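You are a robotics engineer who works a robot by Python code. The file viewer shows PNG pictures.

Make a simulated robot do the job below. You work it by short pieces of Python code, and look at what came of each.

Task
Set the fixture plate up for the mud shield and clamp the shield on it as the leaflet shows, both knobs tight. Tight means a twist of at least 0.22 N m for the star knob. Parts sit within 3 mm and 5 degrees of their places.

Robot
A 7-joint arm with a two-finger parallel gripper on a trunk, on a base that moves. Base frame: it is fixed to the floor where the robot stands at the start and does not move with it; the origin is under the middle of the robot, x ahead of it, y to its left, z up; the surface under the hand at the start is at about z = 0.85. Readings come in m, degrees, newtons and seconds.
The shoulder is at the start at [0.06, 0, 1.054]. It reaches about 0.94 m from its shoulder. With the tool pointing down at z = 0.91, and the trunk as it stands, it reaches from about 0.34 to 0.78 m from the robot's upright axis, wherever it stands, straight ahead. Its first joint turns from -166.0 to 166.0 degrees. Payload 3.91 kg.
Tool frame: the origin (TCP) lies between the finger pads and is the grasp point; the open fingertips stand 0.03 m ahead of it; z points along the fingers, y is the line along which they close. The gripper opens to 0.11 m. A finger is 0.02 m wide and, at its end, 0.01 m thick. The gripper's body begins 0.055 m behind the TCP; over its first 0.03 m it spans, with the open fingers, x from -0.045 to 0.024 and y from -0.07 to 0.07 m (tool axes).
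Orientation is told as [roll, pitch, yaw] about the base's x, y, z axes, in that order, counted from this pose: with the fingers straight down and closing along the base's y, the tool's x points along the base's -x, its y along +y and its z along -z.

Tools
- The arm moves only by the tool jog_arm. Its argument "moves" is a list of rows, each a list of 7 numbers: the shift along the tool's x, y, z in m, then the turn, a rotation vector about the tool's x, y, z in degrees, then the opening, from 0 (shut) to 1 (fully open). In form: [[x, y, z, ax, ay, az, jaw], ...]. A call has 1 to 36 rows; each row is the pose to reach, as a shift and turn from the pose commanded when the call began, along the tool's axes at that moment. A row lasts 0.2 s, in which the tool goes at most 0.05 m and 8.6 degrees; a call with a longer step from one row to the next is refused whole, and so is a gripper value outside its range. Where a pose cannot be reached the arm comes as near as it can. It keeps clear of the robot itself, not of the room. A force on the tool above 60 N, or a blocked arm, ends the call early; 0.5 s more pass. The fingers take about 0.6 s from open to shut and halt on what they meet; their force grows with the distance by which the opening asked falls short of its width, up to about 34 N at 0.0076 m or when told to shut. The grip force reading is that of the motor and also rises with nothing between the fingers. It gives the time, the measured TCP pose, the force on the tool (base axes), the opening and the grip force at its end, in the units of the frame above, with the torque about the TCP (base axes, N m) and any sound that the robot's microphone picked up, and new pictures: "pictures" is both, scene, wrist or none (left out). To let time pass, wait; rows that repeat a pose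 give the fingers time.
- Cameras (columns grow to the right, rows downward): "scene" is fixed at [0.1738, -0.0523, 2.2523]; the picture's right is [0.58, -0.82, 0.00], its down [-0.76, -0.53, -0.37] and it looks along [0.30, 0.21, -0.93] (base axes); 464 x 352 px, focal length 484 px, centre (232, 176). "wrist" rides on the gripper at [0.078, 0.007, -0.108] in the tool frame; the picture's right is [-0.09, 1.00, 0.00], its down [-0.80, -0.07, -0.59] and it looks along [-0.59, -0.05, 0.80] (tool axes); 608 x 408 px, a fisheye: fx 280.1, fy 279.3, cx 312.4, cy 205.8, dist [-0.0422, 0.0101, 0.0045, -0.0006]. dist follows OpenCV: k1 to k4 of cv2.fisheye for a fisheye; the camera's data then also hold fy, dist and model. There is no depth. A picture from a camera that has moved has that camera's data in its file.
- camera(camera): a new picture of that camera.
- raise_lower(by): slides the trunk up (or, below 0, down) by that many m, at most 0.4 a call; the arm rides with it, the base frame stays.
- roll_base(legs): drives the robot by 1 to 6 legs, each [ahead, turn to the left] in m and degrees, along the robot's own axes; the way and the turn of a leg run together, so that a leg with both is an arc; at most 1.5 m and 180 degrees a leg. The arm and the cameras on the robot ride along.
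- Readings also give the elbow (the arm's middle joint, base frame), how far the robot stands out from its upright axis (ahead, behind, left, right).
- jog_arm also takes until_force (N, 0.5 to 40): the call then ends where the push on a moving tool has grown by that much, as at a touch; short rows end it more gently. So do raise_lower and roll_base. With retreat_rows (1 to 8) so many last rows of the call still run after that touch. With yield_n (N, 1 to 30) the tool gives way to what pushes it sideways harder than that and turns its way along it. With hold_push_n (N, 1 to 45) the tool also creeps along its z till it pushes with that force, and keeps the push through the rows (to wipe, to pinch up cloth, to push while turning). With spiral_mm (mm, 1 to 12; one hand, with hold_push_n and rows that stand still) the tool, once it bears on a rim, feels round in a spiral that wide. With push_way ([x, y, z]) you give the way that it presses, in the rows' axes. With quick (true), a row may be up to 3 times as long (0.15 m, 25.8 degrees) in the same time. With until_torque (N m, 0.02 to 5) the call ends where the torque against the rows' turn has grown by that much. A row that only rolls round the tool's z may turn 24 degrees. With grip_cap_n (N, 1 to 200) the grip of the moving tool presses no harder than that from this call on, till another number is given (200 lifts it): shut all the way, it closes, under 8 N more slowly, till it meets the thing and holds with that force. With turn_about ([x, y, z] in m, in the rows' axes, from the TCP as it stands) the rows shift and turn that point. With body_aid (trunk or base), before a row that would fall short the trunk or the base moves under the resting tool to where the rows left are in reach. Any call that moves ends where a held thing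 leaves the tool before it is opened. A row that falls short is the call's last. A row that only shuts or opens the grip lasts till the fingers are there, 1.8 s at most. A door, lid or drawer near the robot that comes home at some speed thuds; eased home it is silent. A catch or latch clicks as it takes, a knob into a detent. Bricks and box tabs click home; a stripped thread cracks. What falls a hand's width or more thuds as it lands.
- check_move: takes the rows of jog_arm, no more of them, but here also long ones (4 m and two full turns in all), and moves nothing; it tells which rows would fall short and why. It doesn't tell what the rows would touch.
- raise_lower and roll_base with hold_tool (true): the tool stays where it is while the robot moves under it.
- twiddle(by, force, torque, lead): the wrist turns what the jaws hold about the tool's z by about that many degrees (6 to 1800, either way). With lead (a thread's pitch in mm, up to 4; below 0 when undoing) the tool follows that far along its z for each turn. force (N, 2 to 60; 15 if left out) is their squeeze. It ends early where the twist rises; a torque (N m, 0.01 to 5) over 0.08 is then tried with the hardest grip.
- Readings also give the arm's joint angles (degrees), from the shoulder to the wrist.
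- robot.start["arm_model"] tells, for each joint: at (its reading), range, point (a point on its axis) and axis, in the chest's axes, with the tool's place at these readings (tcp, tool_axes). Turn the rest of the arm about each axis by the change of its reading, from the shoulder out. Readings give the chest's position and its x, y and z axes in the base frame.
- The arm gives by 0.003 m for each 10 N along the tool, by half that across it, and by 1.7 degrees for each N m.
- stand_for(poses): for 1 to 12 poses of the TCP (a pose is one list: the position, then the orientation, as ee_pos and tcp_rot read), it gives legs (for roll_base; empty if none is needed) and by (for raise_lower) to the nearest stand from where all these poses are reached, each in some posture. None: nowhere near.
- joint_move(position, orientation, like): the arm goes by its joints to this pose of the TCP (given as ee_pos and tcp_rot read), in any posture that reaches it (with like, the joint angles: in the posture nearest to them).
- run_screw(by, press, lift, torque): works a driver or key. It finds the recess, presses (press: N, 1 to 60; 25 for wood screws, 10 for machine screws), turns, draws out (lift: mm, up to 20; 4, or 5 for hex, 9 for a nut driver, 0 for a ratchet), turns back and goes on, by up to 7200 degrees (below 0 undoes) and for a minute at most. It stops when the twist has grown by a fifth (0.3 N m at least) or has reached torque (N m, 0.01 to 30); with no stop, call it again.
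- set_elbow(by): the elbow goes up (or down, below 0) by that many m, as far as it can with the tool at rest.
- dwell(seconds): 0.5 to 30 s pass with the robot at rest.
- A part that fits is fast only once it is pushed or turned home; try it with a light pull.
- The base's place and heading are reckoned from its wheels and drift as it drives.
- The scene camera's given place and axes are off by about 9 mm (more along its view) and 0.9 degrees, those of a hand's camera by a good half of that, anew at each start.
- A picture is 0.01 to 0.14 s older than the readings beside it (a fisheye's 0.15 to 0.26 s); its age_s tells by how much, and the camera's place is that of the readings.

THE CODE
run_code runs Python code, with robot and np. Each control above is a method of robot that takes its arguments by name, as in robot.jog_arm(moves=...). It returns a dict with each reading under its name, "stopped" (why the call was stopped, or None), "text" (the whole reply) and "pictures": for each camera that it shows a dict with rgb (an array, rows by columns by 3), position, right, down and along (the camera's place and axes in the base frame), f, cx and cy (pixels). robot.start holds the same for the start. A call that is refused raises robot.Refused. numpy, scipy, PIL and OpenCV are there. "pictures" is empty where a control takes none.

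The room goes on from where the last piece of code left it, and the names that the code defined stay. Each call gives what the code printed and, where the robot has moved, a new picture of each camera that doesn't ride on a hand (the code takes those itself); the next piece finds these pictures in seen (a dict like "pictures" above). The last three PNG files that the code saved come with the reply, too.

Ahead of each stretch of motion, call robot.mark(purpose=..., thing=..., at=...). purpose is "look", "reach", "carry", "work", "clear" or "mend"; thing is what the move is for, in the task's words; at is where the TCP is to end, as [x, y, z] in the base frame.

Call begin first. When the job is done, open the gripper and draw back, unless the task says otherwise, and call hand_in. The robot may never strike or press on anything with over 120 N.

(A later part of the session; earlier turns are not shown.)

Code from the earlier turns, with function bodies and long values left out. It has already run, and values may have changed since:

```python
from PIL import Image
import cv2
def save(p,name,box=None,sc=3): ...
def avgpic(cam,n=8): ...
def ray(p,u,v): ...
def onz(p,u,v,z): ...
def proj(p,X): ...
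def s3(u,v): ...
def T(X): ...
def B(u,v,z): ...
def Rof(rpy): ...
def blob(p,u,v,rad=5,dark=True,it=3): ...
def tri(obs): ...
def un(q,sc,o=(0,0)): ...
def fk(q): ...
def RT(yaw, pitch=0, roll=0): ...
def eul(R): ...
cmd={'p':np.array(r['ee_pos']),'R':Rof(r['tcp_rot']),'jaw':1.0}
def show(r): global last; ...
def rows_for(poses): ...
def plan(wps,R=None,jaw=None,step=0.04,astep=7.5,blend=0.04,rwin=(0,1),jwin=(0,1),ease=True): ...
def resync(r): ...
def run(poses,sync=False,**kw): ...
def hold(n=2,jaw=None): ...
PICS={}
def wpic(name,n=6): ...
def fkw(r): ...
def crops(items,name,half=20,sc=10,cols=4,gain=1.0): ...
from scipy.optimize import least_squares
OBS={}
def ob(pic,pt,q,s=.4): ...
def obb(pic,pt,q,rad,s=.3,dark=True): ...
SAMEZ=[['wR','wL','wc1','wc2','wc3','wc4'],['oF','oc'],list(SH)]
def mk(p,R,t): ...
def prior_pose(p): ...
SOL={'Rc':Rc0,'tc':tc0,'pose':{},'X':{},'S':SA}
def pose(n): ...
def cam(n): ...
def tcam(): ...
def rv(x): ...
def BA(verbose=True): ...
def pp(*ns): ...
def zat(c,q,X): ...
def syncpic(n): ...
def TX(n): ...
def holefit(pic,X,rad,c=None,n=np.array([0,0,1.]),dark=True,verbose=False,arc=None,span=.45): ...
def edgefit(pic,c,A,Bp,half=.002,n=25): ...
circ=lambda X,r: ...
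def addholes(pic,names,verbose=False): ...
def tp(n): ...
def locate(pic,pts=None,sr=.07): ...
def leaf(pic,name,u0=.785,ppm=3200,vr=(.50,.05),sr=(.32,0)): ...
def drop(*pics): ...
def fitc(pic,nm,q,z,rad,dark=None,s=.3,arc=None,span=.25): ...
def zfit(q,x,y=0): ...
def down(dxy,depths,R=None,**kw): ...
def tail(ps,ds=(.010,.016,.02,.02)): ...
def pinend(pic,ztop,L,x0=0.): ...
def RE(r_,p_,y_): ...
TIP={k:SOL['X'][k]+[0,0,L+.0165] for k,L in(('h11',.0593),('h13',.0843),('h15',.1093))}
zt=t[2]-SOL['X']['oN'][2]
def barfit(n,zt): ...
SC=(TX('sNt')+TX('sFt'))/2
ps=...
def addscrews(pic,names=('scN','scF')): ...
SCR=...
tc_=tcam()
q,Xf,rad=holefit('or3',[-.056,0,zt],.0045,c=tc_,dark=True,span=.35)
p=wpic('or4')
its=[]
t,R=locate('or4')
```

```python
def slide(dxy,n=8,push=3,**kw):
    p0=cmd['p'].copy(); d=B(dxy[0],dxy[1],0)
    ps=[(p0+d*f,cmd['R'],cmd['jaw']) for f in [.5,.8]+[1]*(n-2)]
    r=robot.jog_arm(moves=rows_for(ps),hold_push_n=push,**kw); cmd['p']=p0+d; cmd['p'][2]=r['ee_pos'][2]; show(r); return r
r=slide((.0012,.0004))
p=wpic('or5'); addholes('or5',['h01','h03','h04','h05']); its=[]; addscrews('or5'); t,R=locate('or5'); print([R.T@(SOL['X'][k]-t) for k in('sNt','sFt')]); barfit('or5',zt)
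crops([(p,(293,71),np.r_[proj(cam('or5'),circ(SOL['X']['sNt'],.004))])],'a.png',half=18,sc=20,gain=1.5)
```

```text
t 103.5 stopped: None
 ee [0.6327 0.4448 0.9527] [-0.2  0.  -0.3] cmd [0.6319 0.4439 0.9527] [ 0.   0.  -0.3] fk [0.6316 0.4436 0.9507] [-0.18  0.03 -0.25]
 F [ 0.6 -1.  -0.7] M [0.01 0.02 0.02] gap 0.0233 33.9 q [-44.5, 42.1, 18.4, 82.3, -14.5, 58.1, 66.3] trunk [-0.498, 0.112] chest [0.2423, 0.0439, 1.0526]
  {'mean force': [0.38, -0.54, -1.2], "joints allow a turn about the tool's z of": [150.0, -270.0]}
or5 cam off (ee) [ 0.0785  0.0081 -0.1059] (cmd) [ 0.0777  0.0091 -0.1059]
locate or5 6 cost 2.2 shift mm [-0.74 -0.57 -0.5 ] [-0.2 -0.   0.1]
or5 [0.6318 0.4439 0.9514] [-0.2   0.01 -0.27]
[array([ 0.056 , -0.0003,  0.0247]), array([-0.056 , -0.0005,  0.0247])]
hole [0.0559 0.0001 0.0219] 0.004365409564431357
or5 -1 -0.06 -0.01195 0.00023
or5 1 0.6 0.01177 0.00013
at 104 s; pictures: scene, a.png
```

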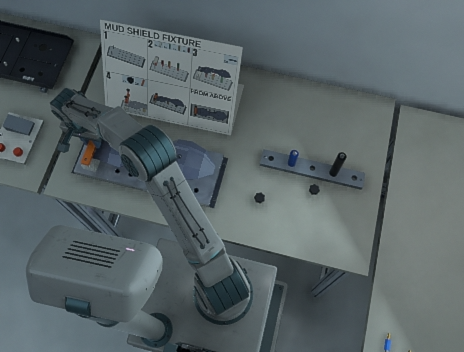

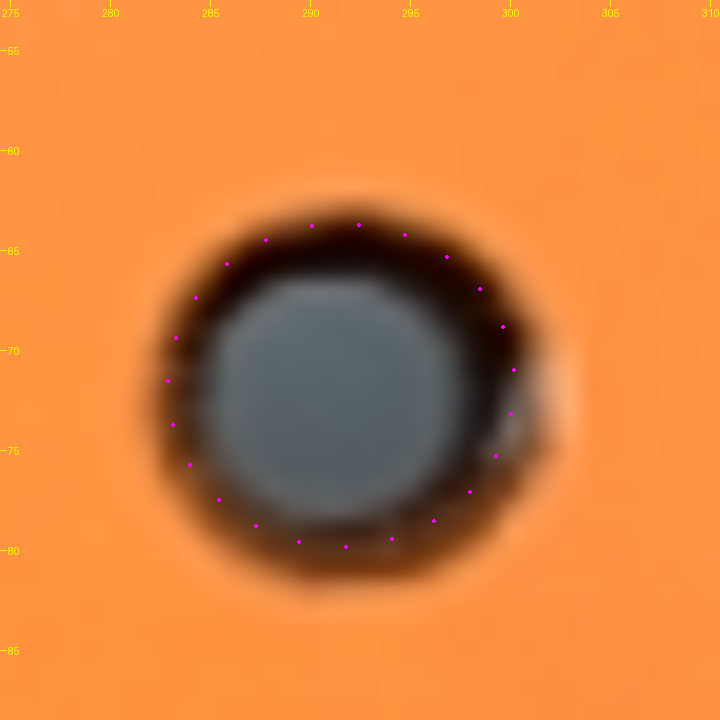

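```python
r=down((.0002,-.0003),[.003,.006,.009,.012,.015,.017,.019,.021],until_force=6)
p=wpic('or6'); addholes('or6',['h01','h03','h04','h05']); its=[]; addscrews('or6'); t,R=locate('or6'); print([R.T@(SOL['X'][k]-t) for k in('sNt','sFt')]); barfit('or6',zt)
save(p,'w.png',sc=2)
# knobs in the pictures so far
its=[(PICS['sp2'],un((1152,388),2.5)),(PICS['sp1'],un((1044,269),2.5)),(PICS['rd1'],un((608,343),2.5)),(PICS['sh_1'],un((275,538),2.5)),(PICS['or1'],un((982,463),2)),(PICS['sh_2'],un((160,517),2)),(PICS['w1'],un((1064,85),2.5)),(PICS['gr1'],un((330,270),2)),(PICS['sh_3'],un((95,217),2))]
crops(its,'a.png',half=32,sc=7,cols=3,gain=2.2)
```

```text
t 104.7 stopped: stopped in row 4: the force on the tool changed by as much as was asked; the commanded pose now lies on the row's line, as far along as the tool got
 ee [0.6318 0.4445 0.9454] [-0.2 -0.1 -0.3] cmd [0.6321 0.4436 0.9454] [ 0.   0.  -0.3] fk [0.6311 0.444  0.9454] [-0.2  0.  -0.2]
 F [-0.2 -1.1  0.9] M [-0.02  0.03 -0.02] gap 0.0233 34.0 q [-44.7, 42.5, 18.2, 82.5, -14.6, 57.5, 66.4] trunk [-0.498, 0.112] chest [0.2423, 0.0438, 1.0526]
  {"joints allow a turn about the tool's z of": [150.0, -270.0], 'stopped in row 4': "the force on the tool changed by as much as was asked; the commanded pose now lies on the row's line, as far along as the tool got"}
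or6 cam off (ee) [ 0.0778  0.0083 -0.1097] (cmd) [ 0.0781  0.0093 -0.1097]
locate or6 6 cost 1.0 shift mm [-0.29 -0.45  0.38] [-0.2 -0.1 -0.2]
or6 [0.6315 0.4439 0.946 ] [-0.21 -0.06 -0.27]
[array([ 0.0557, -0.0004,  0.0192]), array([-0.0563, -0.0006,  0.0194])]
hole [ 0.0558 -0.0002  0.0219] 0.004390072696484849
or6 -1 0.08 -0.01187 0.00013
or6 1 0.6 0.01177 0.00014
at 105 s; pictures: scene, w.png, a.png
```

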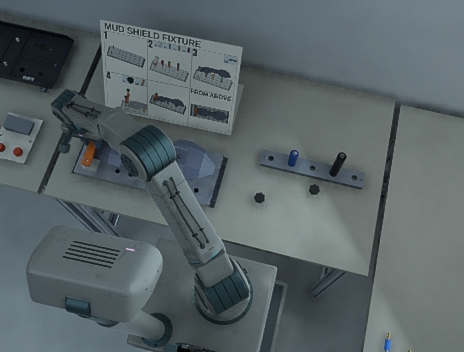

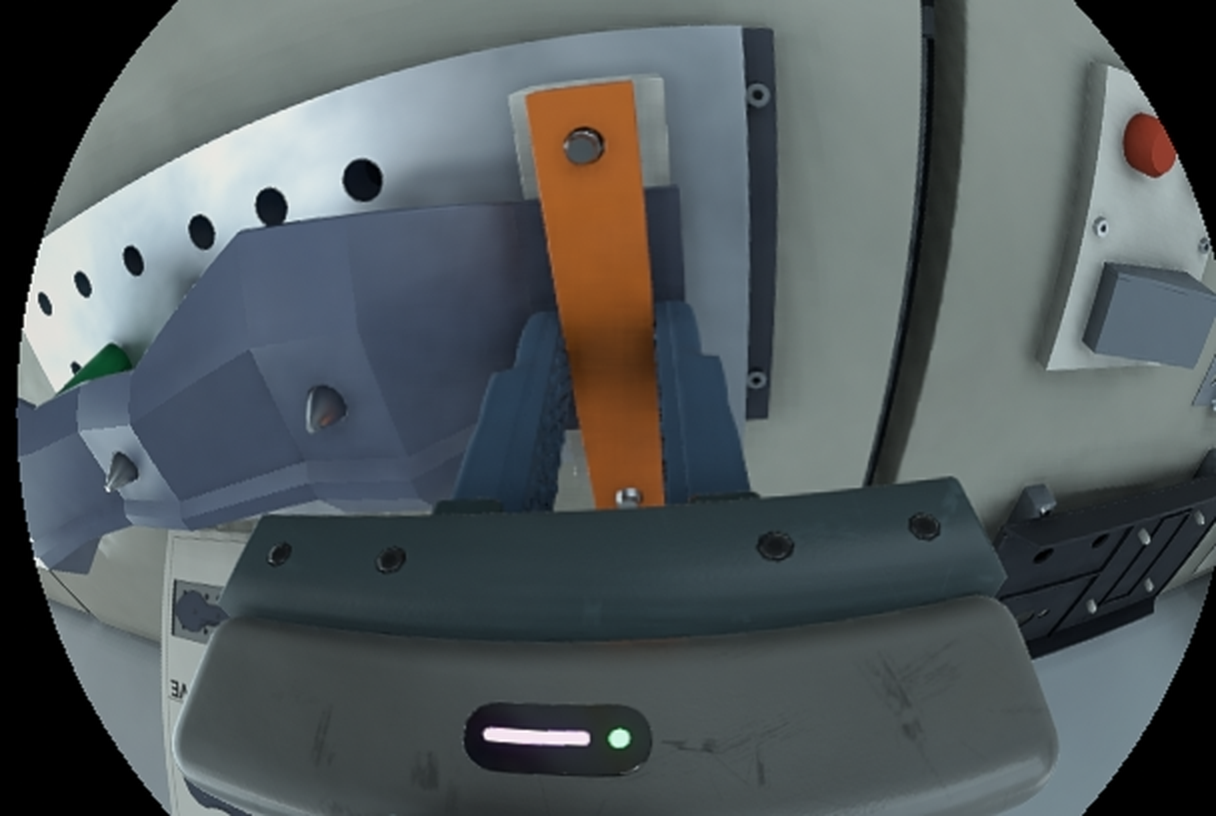

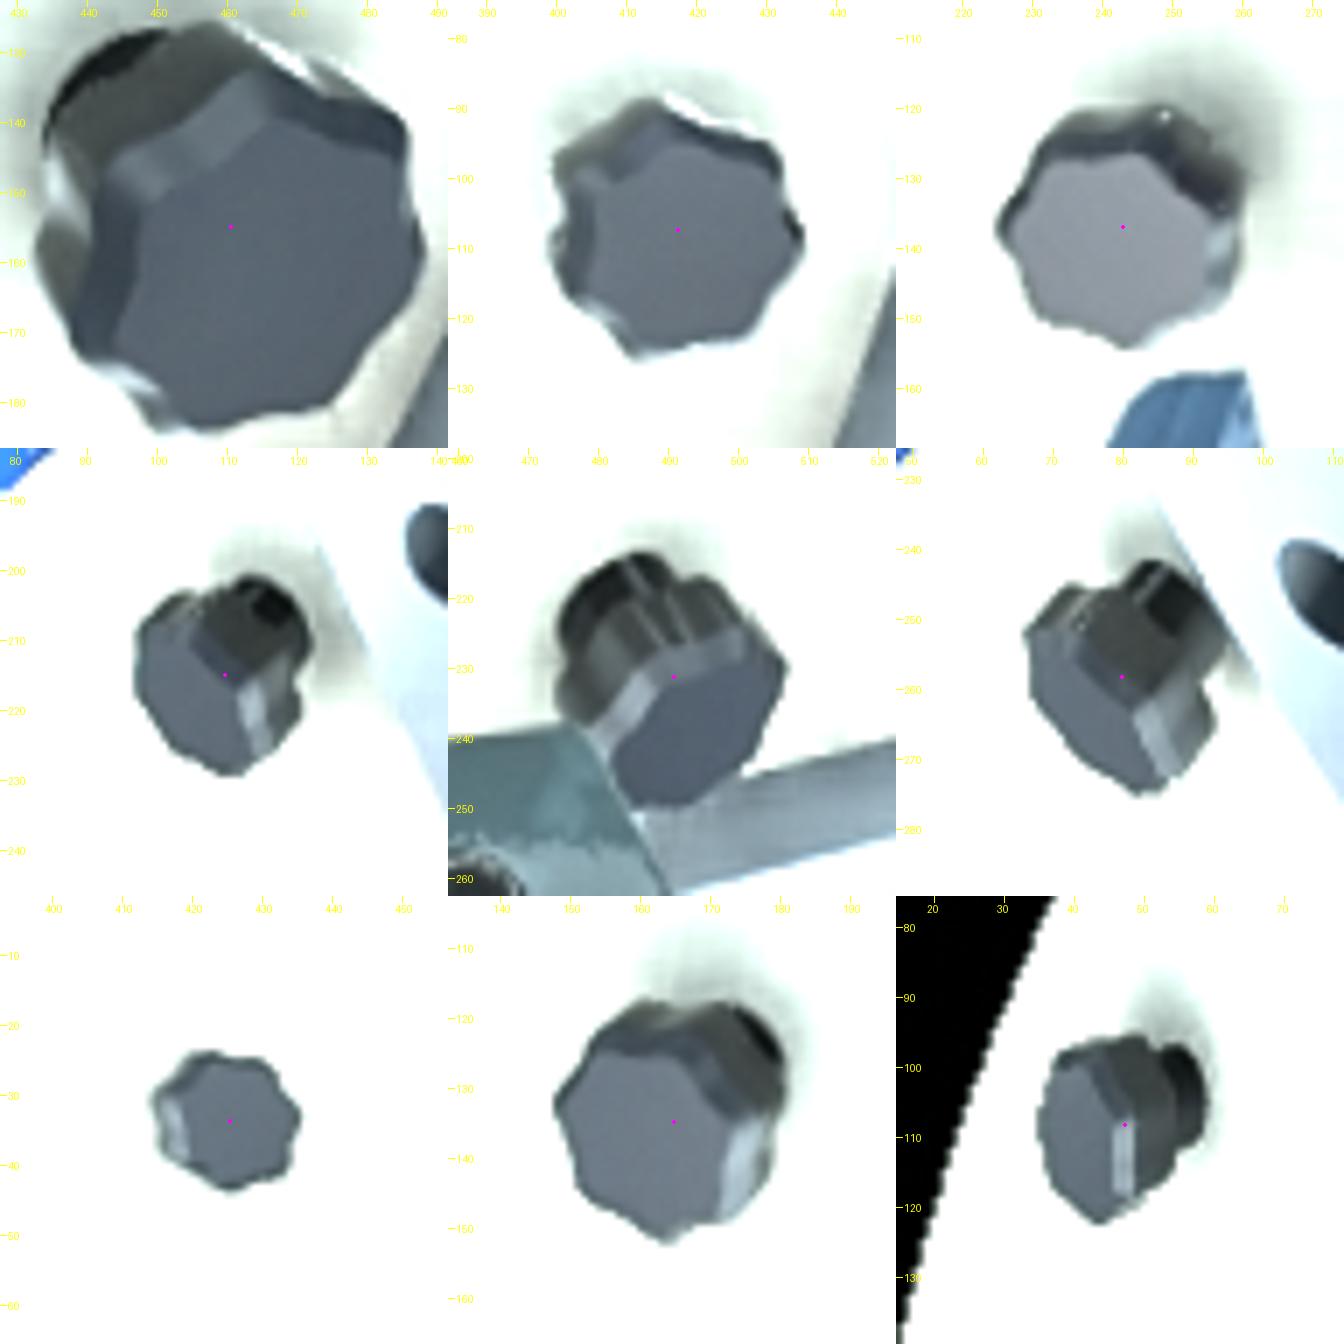

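```python
c=cam('rd5'); 
print('spacer hole N',zat(c,un((497,101),2.5),SOL['X']['sNt']),'F',zat(c,un((981,47),2.5),SOL['X']['sFt']))
for z in(.900,.903,.906,.909,.912):
    print(z,'spacer corners rd5',T(onz(c,*un((461,189),2.5),z)),T(onz(c,*un((1040,132),2.5),z)),'tab corner or3',T(onz(cam('or3'),*un((846,210),2.5),z)),'or6',T(onz(cam('or6'),*un((679,186),2),z)),'far edge or6',T(onz(cam('or6'),*un((572,430),2),z)))
save(PICS['or6']['rgb'].clip(0,170)*1.5,'a.png',(200,25,400,265),5)
for k,X in TIP.items(): print(k,proj(cam('or6'),X),proj(cam('or3'),X))
crops([(PICS[n],proj(cam(n),TIP[k])[0]) for n in('or3','or6') for k in('h11','h13')],'b.png',half=18,sc=10,cols=4,gain=1.4)
```

```text
spacer hole N (np.float64(0.9007505362484134), np.float64(2.2973593706506912e-05)) F (np.float64(0.9025875974718642), np.float64(1.4692485449901646e-05))
0.9 spacer corners rd5 [0.5609 0.4237 0.9   ] [0.7025 0.4222 0.9   ] tab corner or3 [0.5936 0.4665 0.9   ] or6 [0.5937 0.4662 0.9   ] far edge or6 [0.6769 0.424  0.9   ]
0.903 spacer corners rd5 [0.5624 0.424  0.903 ] [0.7014 0.4225 0.903 ] tab corner or3 [0.5929 0.4663 0.903 ] or6 [0.5929 0.466  0.903 ] far edge or6 [0.6744 0.4246 0.903 ]
0.906 spacer corners rd5 [0.5639 0.4243 0.906 ] [0.7003 0.4229 0.906 ] tab corner or3 [0.5922 0.4662 0.906 ] or6 [0.5922 0.4658 0.906 ] far edge or6 [0.672  0.4253 0.906 ]
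0.909 spacer corners rd5 [0.5655 0.4247 0.909 ] [0.6993 0.4232 0.909 ] tab corner or3 [0.5915 0.466  0.909 ] or6 [0.5914 0.4656 0.909 ] far edge or6 [0.6696 0.426  0.909 ]
0.912 spacer corners rd5 [0.567 0.425 0.912] [0.6982 0.4236 0.912 ] tab corner or3 [0.5909 0.4658 0.912 ] or6 [0.5906 0.4655 0.912 ] far edge or6 [0.6671 0.4266 0.912 ]
h11 [[153.76   214.9293]] [[168.0656 192.4788]]
h13 [[ 53.0902 244.9496]] [[ 67.8053 224.2182]]
h15 [[-11.0365 261.768 ]] [[  0.4526 245.3022]]
at 105 s; pictures: a.png, b.png
```

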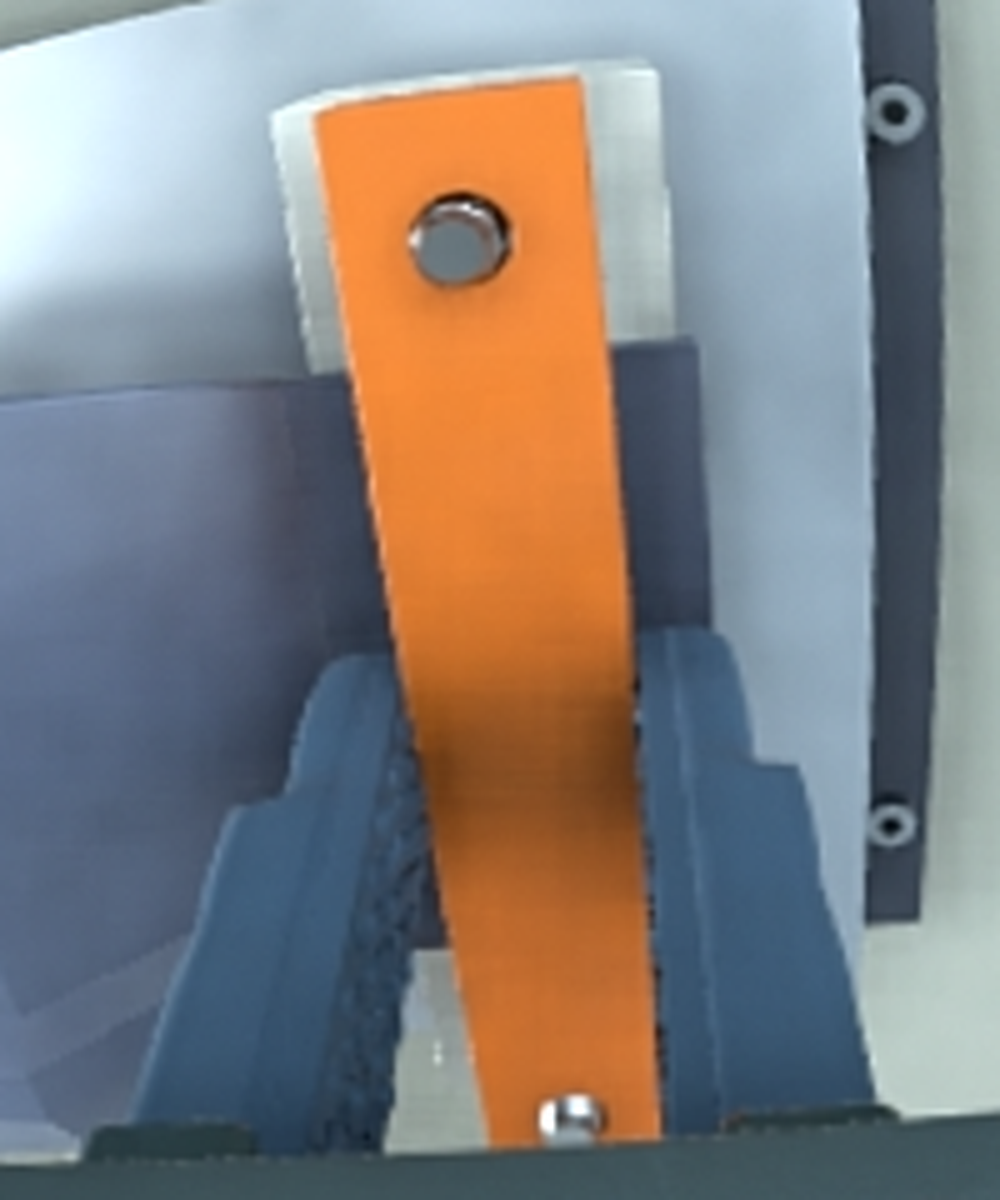

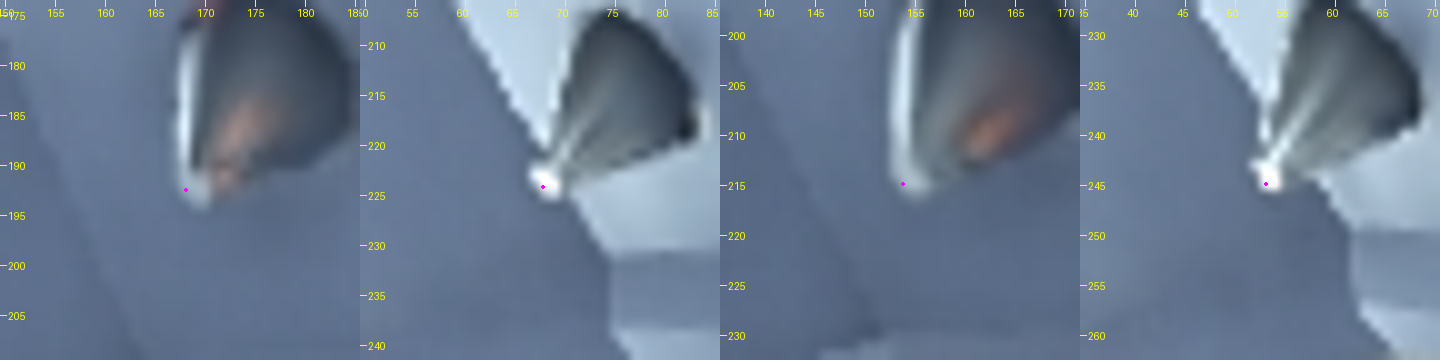

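```python
r=slide((.0003,-.0005),n=7,push=5)
p=wpic('or7'); addholes('or7',['h01','h03','h04','h05']); its=[]; addscrews('or7'); t,R=locate('or7'); print([R.T@(SOL['X'][k]-t) for k in('sNt','sFt')]); barfit('or7',zt)
save(p['rgb'].clip(0,170)*1.5,'a.png',(200,25,400,265),4)
```

```text
t 106.3 stopped: None
 ee [0.6317 0.4443 0.9454] [ 0.  -0.2 -0.2] cmd [0.6324 0.4431 0.9454] [ 0.   0.  -0.3] fk [0.6322 0.4431 0.9455] [-0.02 -0.1  -0.25]
 F [-0.7  0.7  4.4] M [ 0.02  0.08 -0.03] gap 0.0233 33.6 q [-44.5, 42.4, 18.2, 82.7, -14.6, 57.2, 66.3] trunk [-0.498, 0.112] chest [0.2421, 0.0437, 1.0527]
  {'mean force': [-0.46, 0.65, 3.79], "joints allow a turn about the tool's z of": [150.0, -270.0]}
or7 cam off (ee) [ 0.0768  0.0076 -0.1087] (cmd) [ 0.0775  0.0089 -0.1087]
locate or7 6 cost 2.3 shift mm [-0.76 -0.13  0.45] [-0.4  0.  -0.2]
or7 [0.6314 0.4438 0.946 ] [-0.04 -0.15 -0.23]
[array([ 0.0556, -0.0002,  0.0191]), array([-0.0563, -0.0005,  0.0194])]
hole [0.0557 0.0001 0.0219] 0.004281878535750541
or7 -1 0.08 -0.01188 0.00013
or7 1 0.6 0.01177 0.00014
at 106 s; pictures: scene, a.png
```

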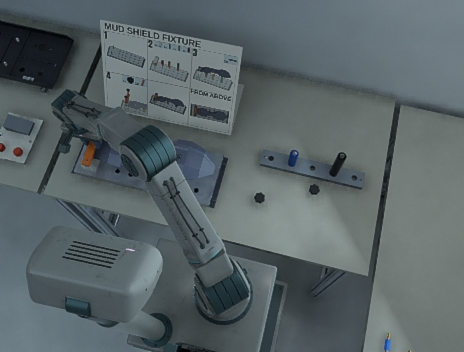

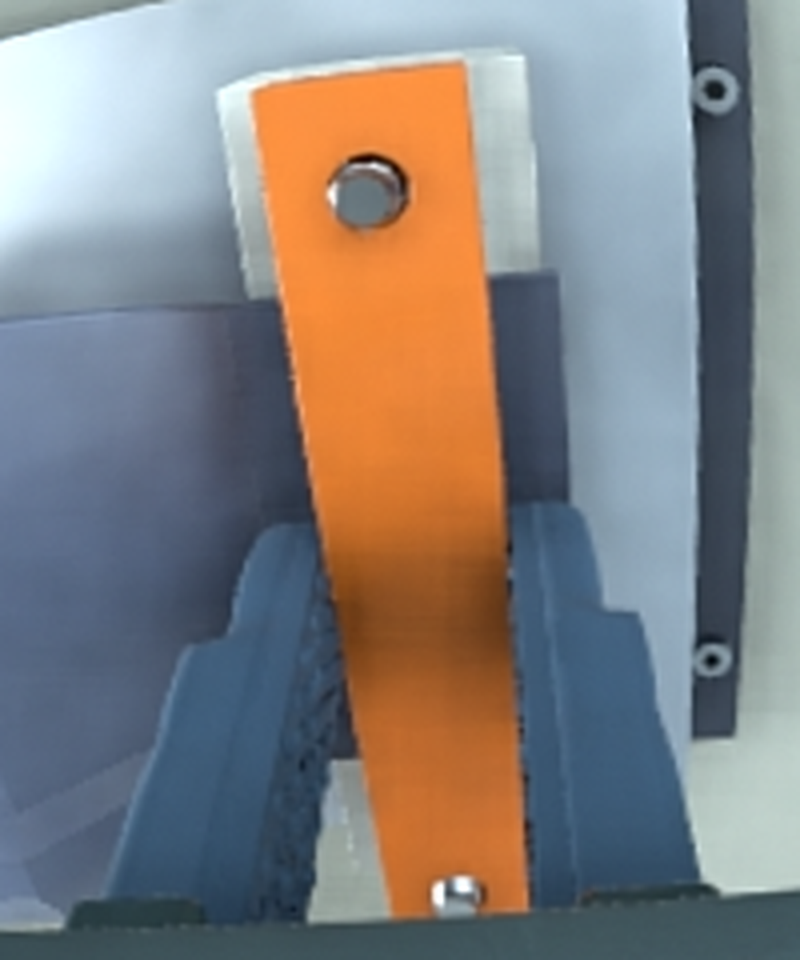

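```python
leaf('rd5','l1.png',ppm=7000,vr=(.48,.33),sr=(.15,.01)); leaf('ye3','l2.png',ppm=7000,vr=(.34,.19),sr=(.13,.02))
crops([(PICS['sp9'],un((570,168),2)),(PICS['rd5'],un((475,108),2.5)),(PICS['rd6'],proj(cam('rd6'),SOL['X']['sNt']-[0,0,.012])[0]),(PICS['rd6'],proj(cam('rd6'),SOL['X']['sFt']-[0,0,.012])[0])],'a.png',half=28,sc=11,cols=2,gain=1.3)
for n in('rd5','rd6'): print(proj(cam(n),[SOL['X']['sNt']-[0,0,d] for d in(0,.005,.01,.015,.02,.024)]))
```

```text
[[179.7796  44.9216]
 [183.8006  43.8256]
 [187.6066  42.8148]
 [191.2132  41.8809]
 [194.6344  41.0162]
 [197.2466  40.3699]]
[[155.3465  55.4297]
 [160.7818  53.5947]
 [165.8959  51.9194]
 [170.7129  50.3864]
 [175.2552  48.9805]
 [178.7051  47.9382]]
at 106 s; pictures: l1.png, l2.png, a.png
```

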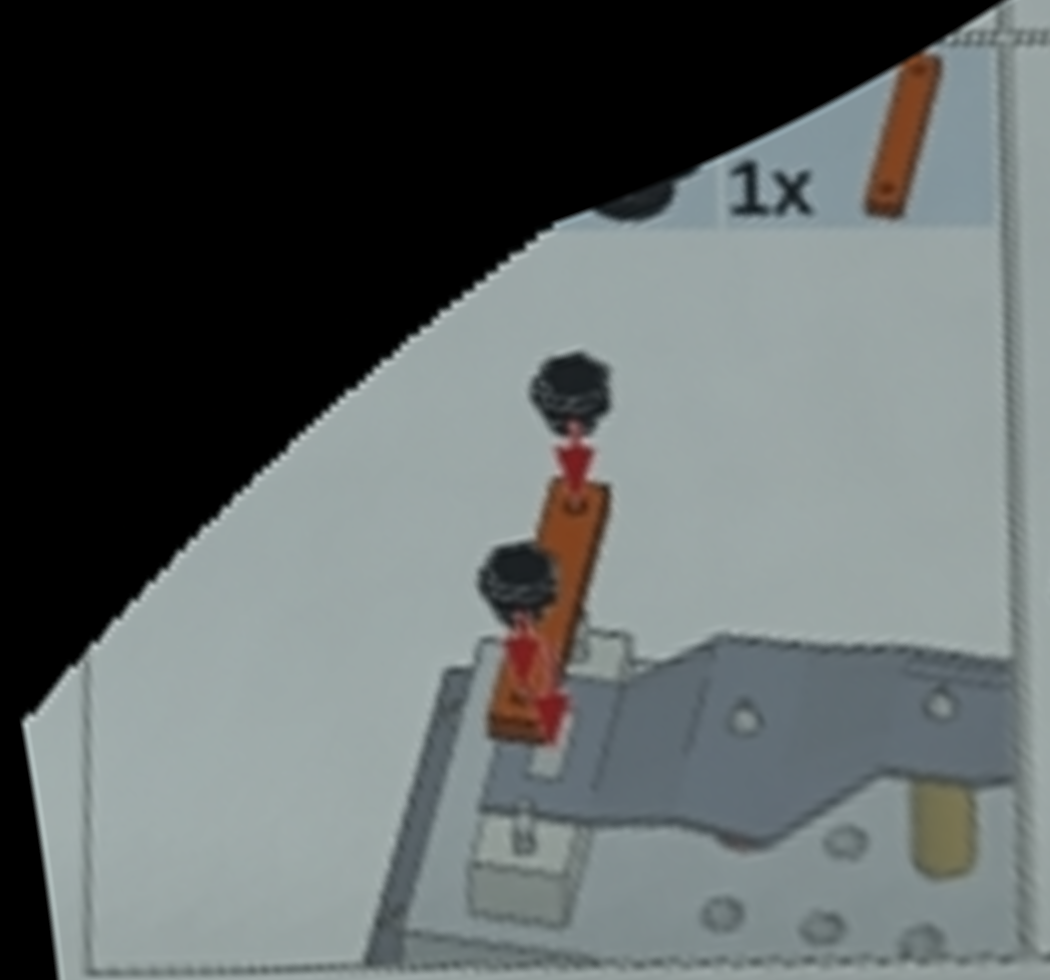

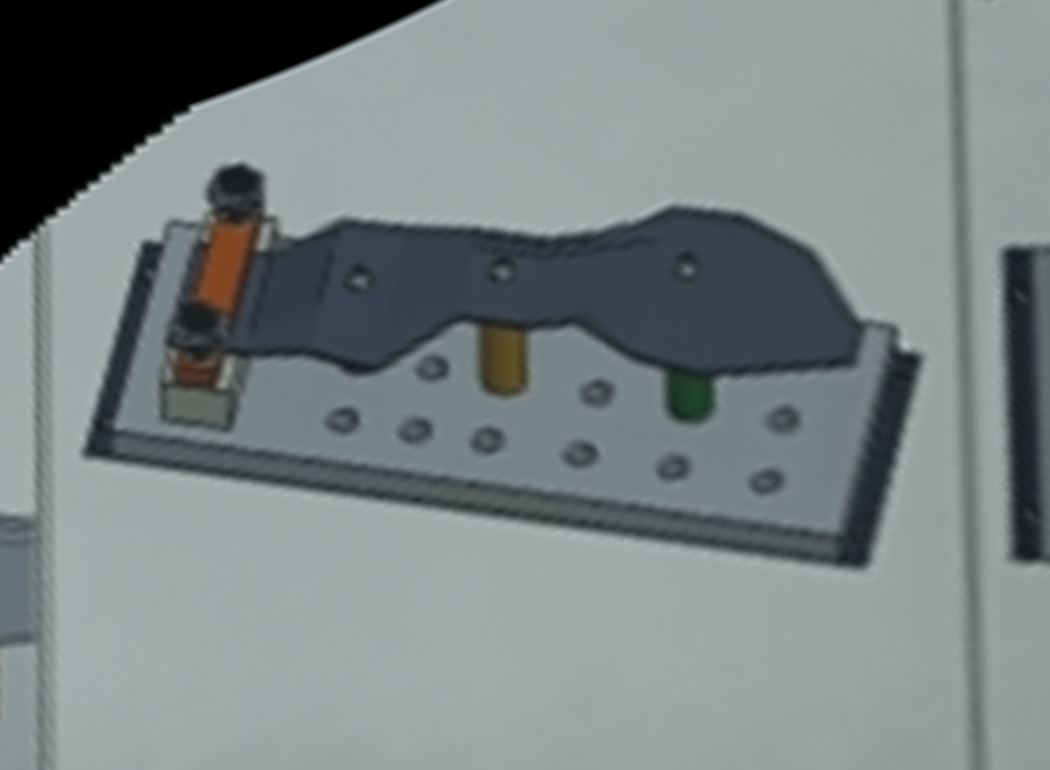

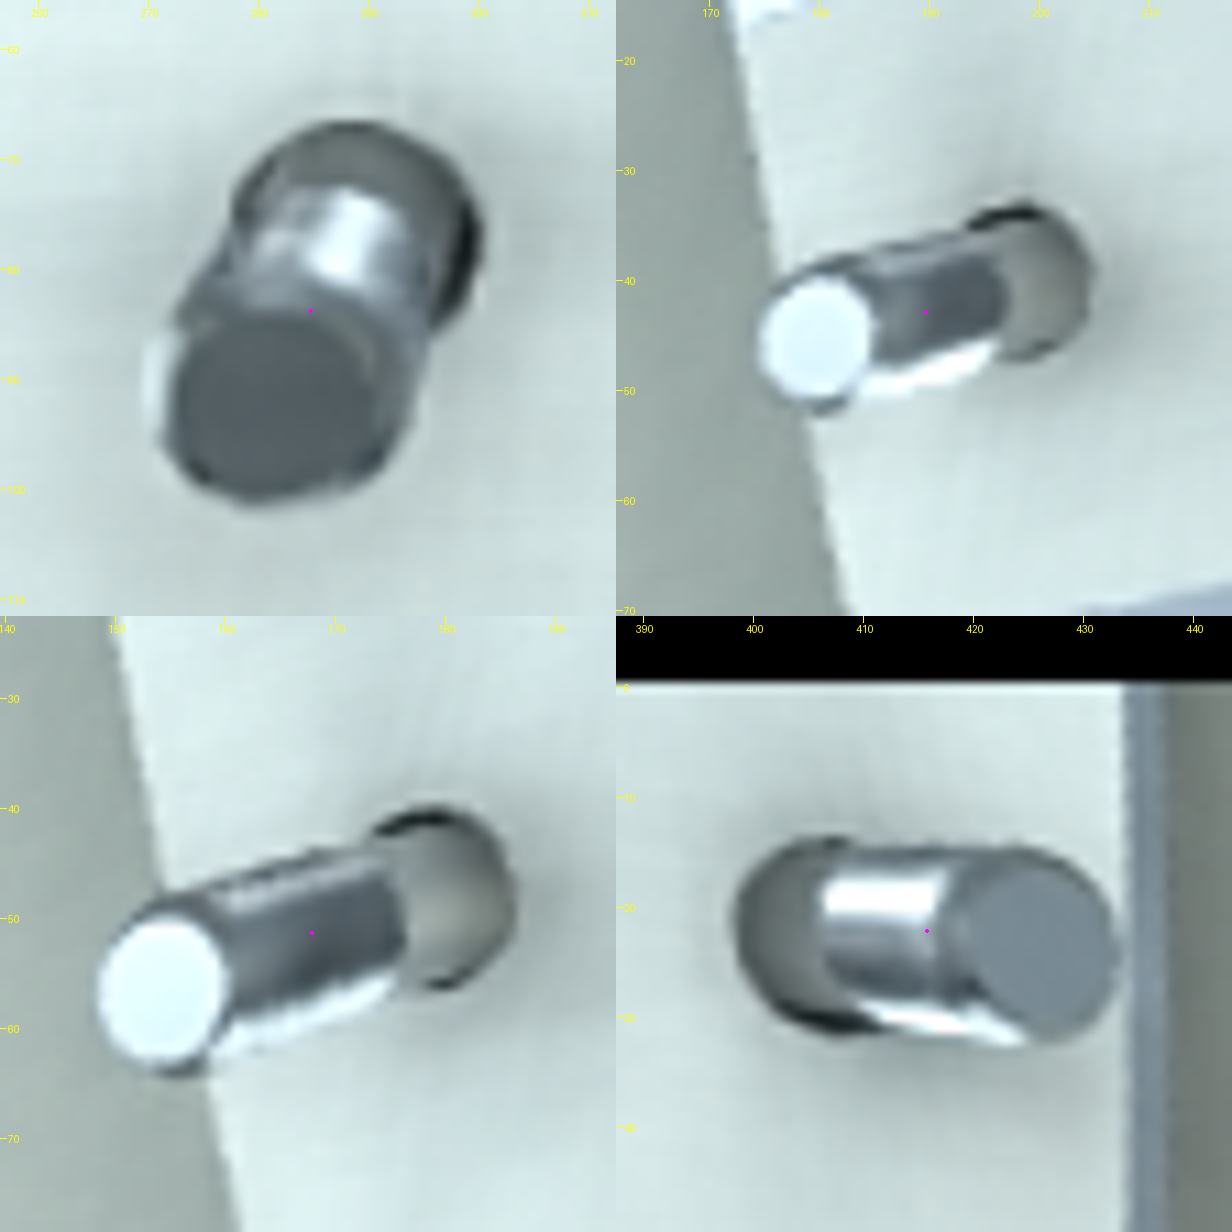

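```python
robot.mark(purpose='work',thing='orange clamp bar',at=list(B(SC[0],SC[1],.94)))
r=robot.jog_arm(moves=[[0,0,0,0,0,0,0.]]*3,hold_push_n=8,spiral_mm=1.5); cmd['p'][2]=r['ee_pos'][2]; show(r)
p=wpic('or8'); addholes('or8',['h01','h03','h04','h05']); its=[]; addscrews('or8'); t,R=locate('or8'); print([R.T@(SOL['X'][k]-t) for k in('sNt','sFt')]); barfit('or8',zt)
save(p['rgb'].clip(0,170)*1.5,'a.png',(200,25,400,265),4)
```

```text
t 108.5 stopped: stopped in row 3: it sank and bears again, or is held from two sides; the commanded pose is now the measured one
 ee [0.6341 0.4447 0.9403] [-0.4  0.   0.1] cmd [0.6324 0.4431 0.9403] [ 0.   0.  -0.3] fk [0.6325 0.4436 0.94  ] [-0.32  0.03  0.01]
 F [ 0.2 -0.3  0. ] M [-0.    0.02  0.  ] gap 0.0233 33.7 q [-44.7, 43.0, 18.0, 82.5, -14.7, 57.1, 66.1] trunk [-0.498, 0.112] chest [0.2422, 0.0438, 1.0525]
  {'mean force': [-0.14, -0.08, 4.66], "joints allow a turn about the tool's z of": [150.0, -270.0], 'the tool went since the first touch': [0.0012, 0.0001, -0.0064], 'stopped in row 3': 'it sank and bears again, or is held from two sides; the commanded pose is now the measured one'}
or8 cam off (ee) [ 0.0802  0.009  -0.107 ] (cmd) [ 0.0785  0.0106 -0.107 ]
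locate or8 6 cost 6.0 shift mm [-1.01 -0.94 -0.15] [-0.3 -0.1 -0. ]
or8 [0.6325 0.4436 0.9399] [-0.39  0.02  0.06]
[array([0.0567, 0.0004, 0.0132]), array([-0.0553, -0.0005,  0.0132])]
hole [ 0.0559 -0.0001  0.0219] 0.004300293957584912
or8 -1 0.1 -0.01187 0.00015
or8 1 0.58 0.01176 0.00015
at 109 s; pictures: scene, a.png
```

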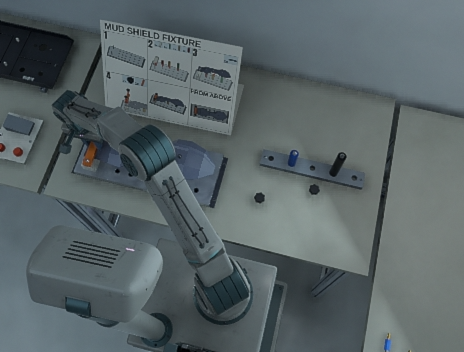

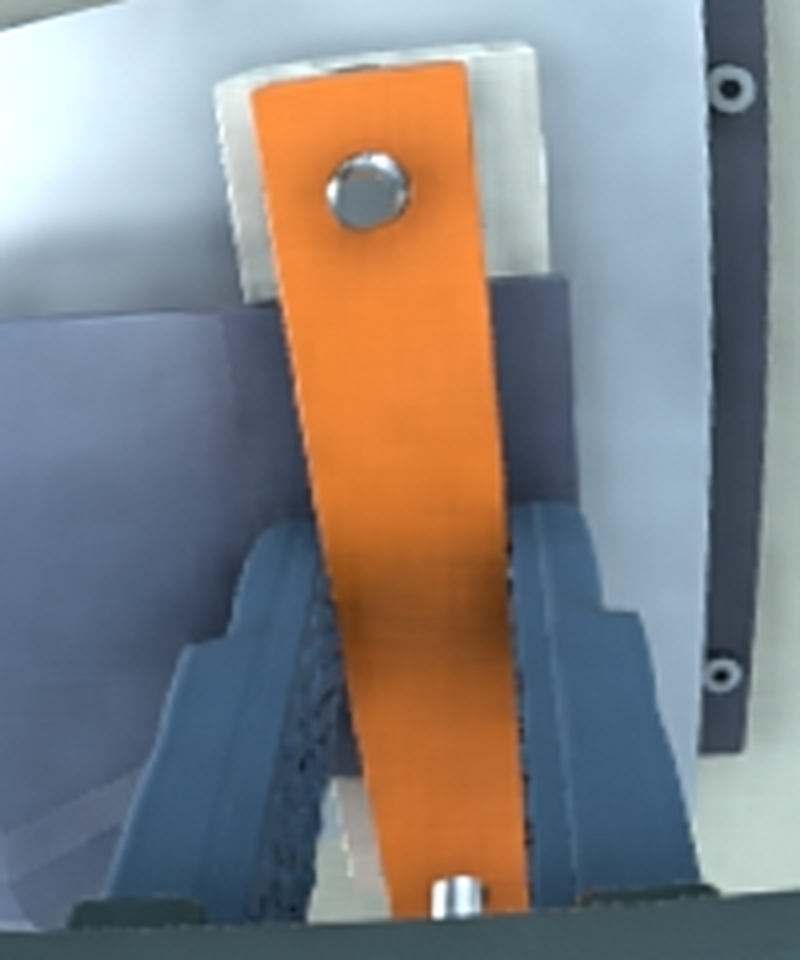

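```python
def knobmesh(P,ph):
    Rt,Rv,H,hc,ts,hs,rh=P; th=np.linspace(0,2*np.pi,57)[:-1]; f=np.abs(np.sin(3.5*th))**1.5; rr=Rt-(Rt-Rv)*f
    ring=lambda r,z:np.stack([r*np.cos(th+ph),r*np.sin(th+ph),z+0*th],1)
    return [ring(rr*ts,0),ring(rr,-hc),ring(rr,-hs),ring(rh,-hs),ring(rh,-H)]   # origin: top centre, z up
def silh(c,rings,box,ss=6):
    u0,v0,n=box; im=np.zeros((n*ss,n*ss),np.uint8); Q=[np.round(((proj(c,r_)-[u0,v0]+.5)*ss-.5)*16).astype(np.int32) for r_ in rings]
    for q in Q: cv2.fillPoly(im,[q],255,shift=4)
    for a,b in zip(Q[:-1],Q[1:]):
        for i in range(len(a)): cv2.fillConvexPoly(im,np.array([a[i-1],a[i],b[i],b[i-1]]),255,shift=4)
    return cv2.GaussianBlur(cv2.resize(im.astype(np.float32)/255,(n,n),interpolation=cv2.INTER_AREA),(0,0),.8)
def kmask(pic,X,n=70,thr=.72):
    q=proj(cam(pic),X)[0]; u0,v0=int(q[0]-n/2),int(q[1]-n/2)
    im=np.asarray(Image.fromarray(PICS[pic]['rgb'].astype(np.uint8)).crop((u0,v0,u0+n,v0+n)).resize((n*4,n*4),Image.BICUBIC),float)
    g=im.mean(2); bg=np.percentile(g,75); m=((g<.42*bg)|((im[...,2]-im[...,1]>1.5)&(g<.8*bg))).astype(np.uint8)
    m=cv2.morphologyEx(m,cv2.MORPH_OPEN,np.ones((7,7)))
    k,lab=cv2.connectedComponents(m); m=(lab==lab[n*2,n*2]).astype(np.uint8)
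    from scipy.ndimage import binary_fill_holes
    m=binary_fill_holes(m).astype(np.float32)
    return (u0,v0,n),cv2.GaussianBlur(cv2.resize(m,(n,n),interpolation=cv2.INTER_AREA),(0,0),.8)
K2=tri([(cam('sp2'),np.array([465.3,163])),(cam('sp1'),np.array([418.8,110])),(cam('rd1'),np.array([241,140])),(cam('sh_1'),np.array([105,217]))]); K1=tri([(cam('w1'),np.array([426.5,33.8])),(cam('gr1'),np.array([160,137.5])),(cam('sh_3'),np.array([39.5,110]))]); print(T(K1[0]),K1[1],T(K2[0]),K2[1])
KV={1:['w1','gr1','sh_3'],2:['sp1','rd1','sh_1','w1','sh_3']}; KX={1:K1[0],2:K2[0]}
MK={(k,n):kmask(n,KX[k]-[0,0,.008],50) for k in KV for n in KV[k]}
def kres(x):
    P=x[:7]*[1e-3,1e-3,1e-3,1e-3,.05,1e-3,1e-3]; out=[]
    for (k,n),(box,m) in MK.items():
        o=8+3*(k-1); C=np.array([KX[k][0]+x[o]*1e-3,KX[k][1]+x[o+1]*1e-3,.875+x[7]*1e-3])
        out.append((silh(cam(n),[r_+C for r_ in knobmesh(P,x[o+2]*.1)],box)-m).ravel())
    return np.concatenate(out)
def numjac(f,h=.15):
    def J(x): return np.stack([(f(x+h*e)-f(x-h*e))/(2*h) for e in np.eye(len(x))],1)
    return J
x0=np.array([16.3,14,26,3,17,14,9,(K2[0][2]-.875)*1e3,0,0,0,0,0,0.])
for i in(10,13):
    cs=[]
    for ph in np.arange(0,9,.75): x0[i]=ph; cs.append((kres(x0)**2).sum())
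    x0[i]=np.argmin(cs)*.75
s=least_squares(kres,x0,jac=numjac(kres),max_nfev=15); x=s.x; print(x.round(2),s.cost)
KP=x[:7]*[1e-3,1e-3,1e-3,1e-3,.05,1e-3,1e-3]; KC={k:np.array([KX[k][0]+x[5+3*k]*1e-3,KX[k][1]+x[6+3*k]*1e-3,.875+x[7]*1e-3]) for k in(1,2)}; KPH={k:x[7+3*k]*.1 for k in(1,2)}
print({k:(T(KC[k]),np.degrees(KPH[k])-21) for k in KC})
crops([(PICS[n],proj(cam(n),KC[k]-[0,0,.008])[0],proj(cam(n),np.vstack([r_[::2] for r_ in knobmesh(KP,KPH[k])])+KC[k])) for k,n in list(MK)+[(2,'sp2')]],'a.png',half=30,sc=7,cols=3,gain=2)
```

```text
[ 0.6046 -0.0798  0.8752] [array([ 0.1, -0. ]), array([-0.2,  0.7]), array([ 0.2, -0.5])] [ 0.6697 -0.2338  0.8734] [array([ 0.1, -2.7]), array([-0.2, -0.5]), array([ 0.2, -0.6]), array([0.3, 2. ])]
[15.95 13.71 25.87  3.31 16.55 12.23  9.92  0.2   0.27  0.06  2.98  0.75  0.1   5.38] 26.389236
{1: (array([ 0.6048, -0.0799,  0.8752]), np.float64(-3.8984856612440986)), 2: (array([ 0.6705, -0.234 ,  0.8752]), np.float64(9.842729053306634))}
at 109 s; pictures: a.png
```

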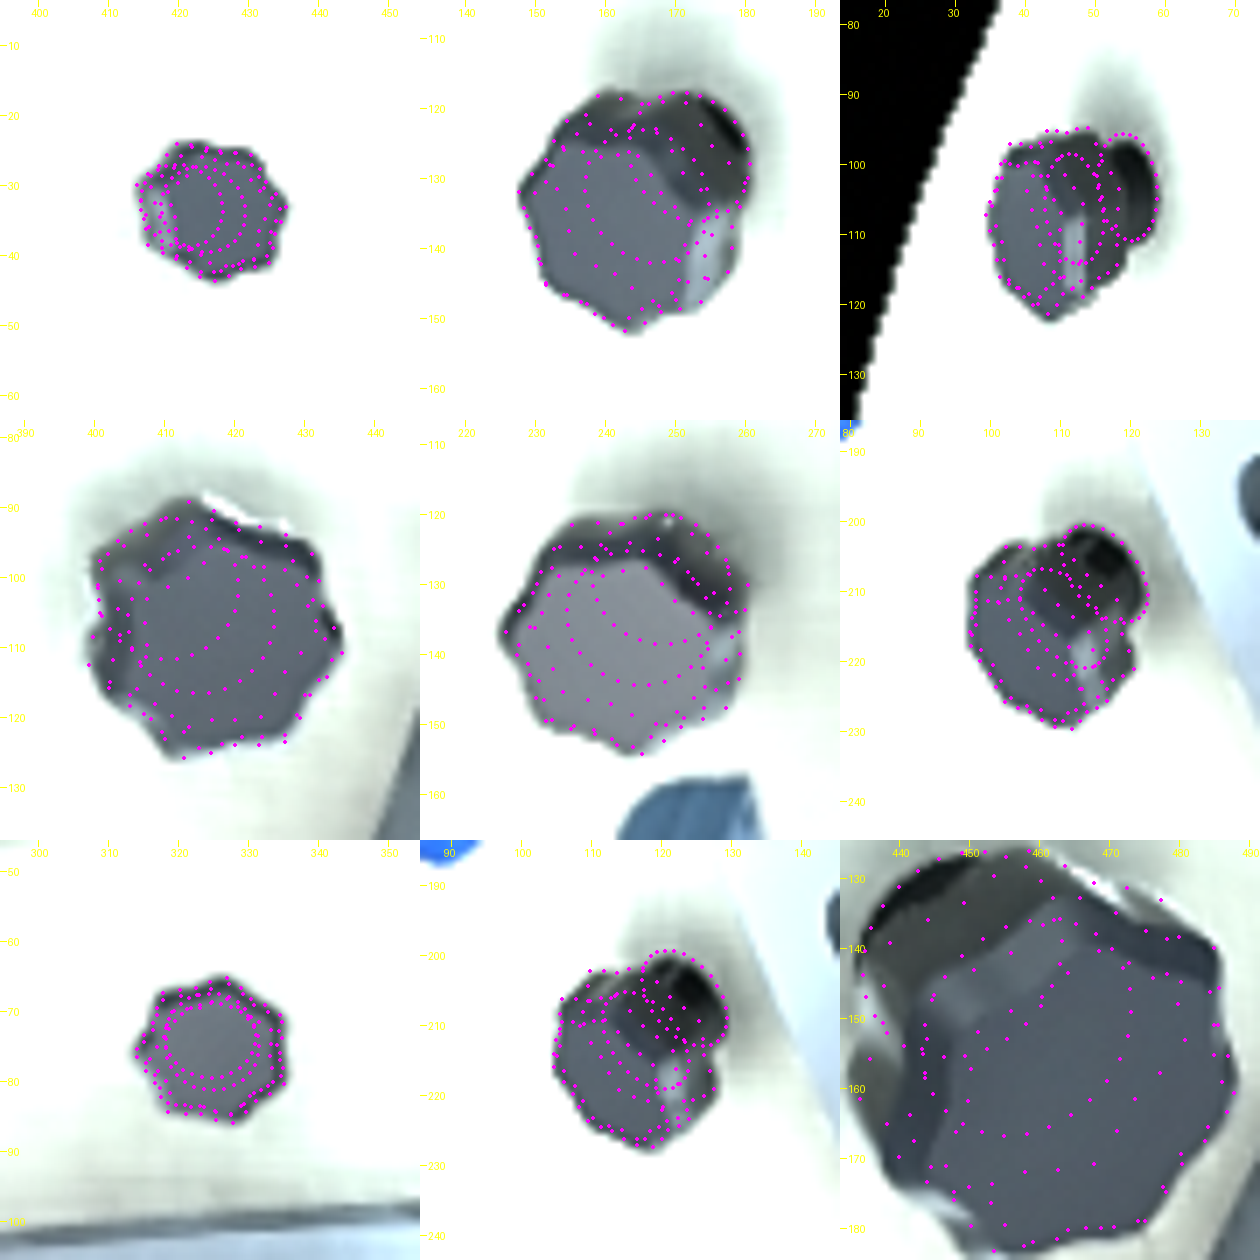

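```python
syncpic('or8'); t=T(cmd['p']); c=T(KC[1])
robot.mark(purpose='clear',thing='orange clamp bar',at=list(B(t[0],t[1],1.0)))
ps=hold(1,jaw=.28); cmd['jaw']=.28
r=run(ps+[(cmd['p']+[0,0,d],cmd['R'],j) for d,j in ((.008,.28),(.025,.3),(.05,.35),(.06,.4))]); p=wpic('or9'); save(p,'a.png',sc=2)
robot.mark(purpose='reach',thing='star knob',at=list(B(c[0],c[1],.886)))
ps=tail(plan([B(t[0],t[1]-.04,1.07),B(c[0]+.005,.06,1.075),B(c[0]-.001,c[1],1.03),B(c[0]-.001,c[1],.9065)],RE(0,0,34.7),jaw=.44,step=.045,blend=.04))
r=run(ps); p=wpic('k1a'); t,R=tp('k1a'); print(R.T@(KC[1]-t)); save(p,'w.png',sc=2)
crops([(p,proj(cam('k1a'),KC[1])[0],proj(cam('k1a'),np.vstack([r_[::2] for r_ in knobmesh(KP,KPH[1])])+KC[1]))],'b.png',half=50,sc=9,gain=2)
```

```text
t 110.1 stopped: None
 ee [0.6303 0.4459 0.9991] [-0.4  0.  -0.1] cmd [0.6325 0.4436 0.9999] [-0.39  0.02  0.06] fk [0.6308 0.445  0.9991] [-0.44  0.   -0.03]
 F [-0.4  0.3 -0.1] M [-0.02  0.01 -0.01] gap 0.0441 0.1 q [-44.7, 39.1, 18.7, 79.1, -13.2, 64.3, 65.2] trunk [-0.498, 0.112] chest [0.2422, 0.0439, 1.0526]
  {"joints allow a turn about the tool's z of": [150.0, -270.0]}
or9 cam off (ee) [ 0.0769  0.0077 -0.1082] (cmd) [ 0.0792  0.0101 -0.1074]
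t 114.7 stopped: None
 ee [ 0.6043 -0.0802  0.886 ] [ 0.1  0.  34.7] cmd [ 0.6038 -0.0799  0.8865] [ 0.   0.  34.7] fk [ 0.6037 -0.0798  0.8858] [-0.05 -0.03 34.69]
 F [-0.  -0.6 -1. ] M [ 0.01  0.02 -0.02] gap 0.0472 0.1 q [3.1, 16.8, -3.4, 142.8, 2.8, 20.4, -43.8] trunk [-0.498, 0.112] chest [0.2423, 0.0438, 1.0526]
  {"joints allow a turn about the tool's z of": [280.0, -200.0]}
k1a cam off (ee) [ 0.0763  0.0091 -0.1076] (cmd) [ 0.0761  0.0085 -0.1071]
k1a [ 0.6044 -0.0798  0.8859] [ 0.04 -0.01 34.7 ]
[-0.0003 -0.0003  0.0107]
at 115 s; pictures: scene, a.png, w.png, b.png
```

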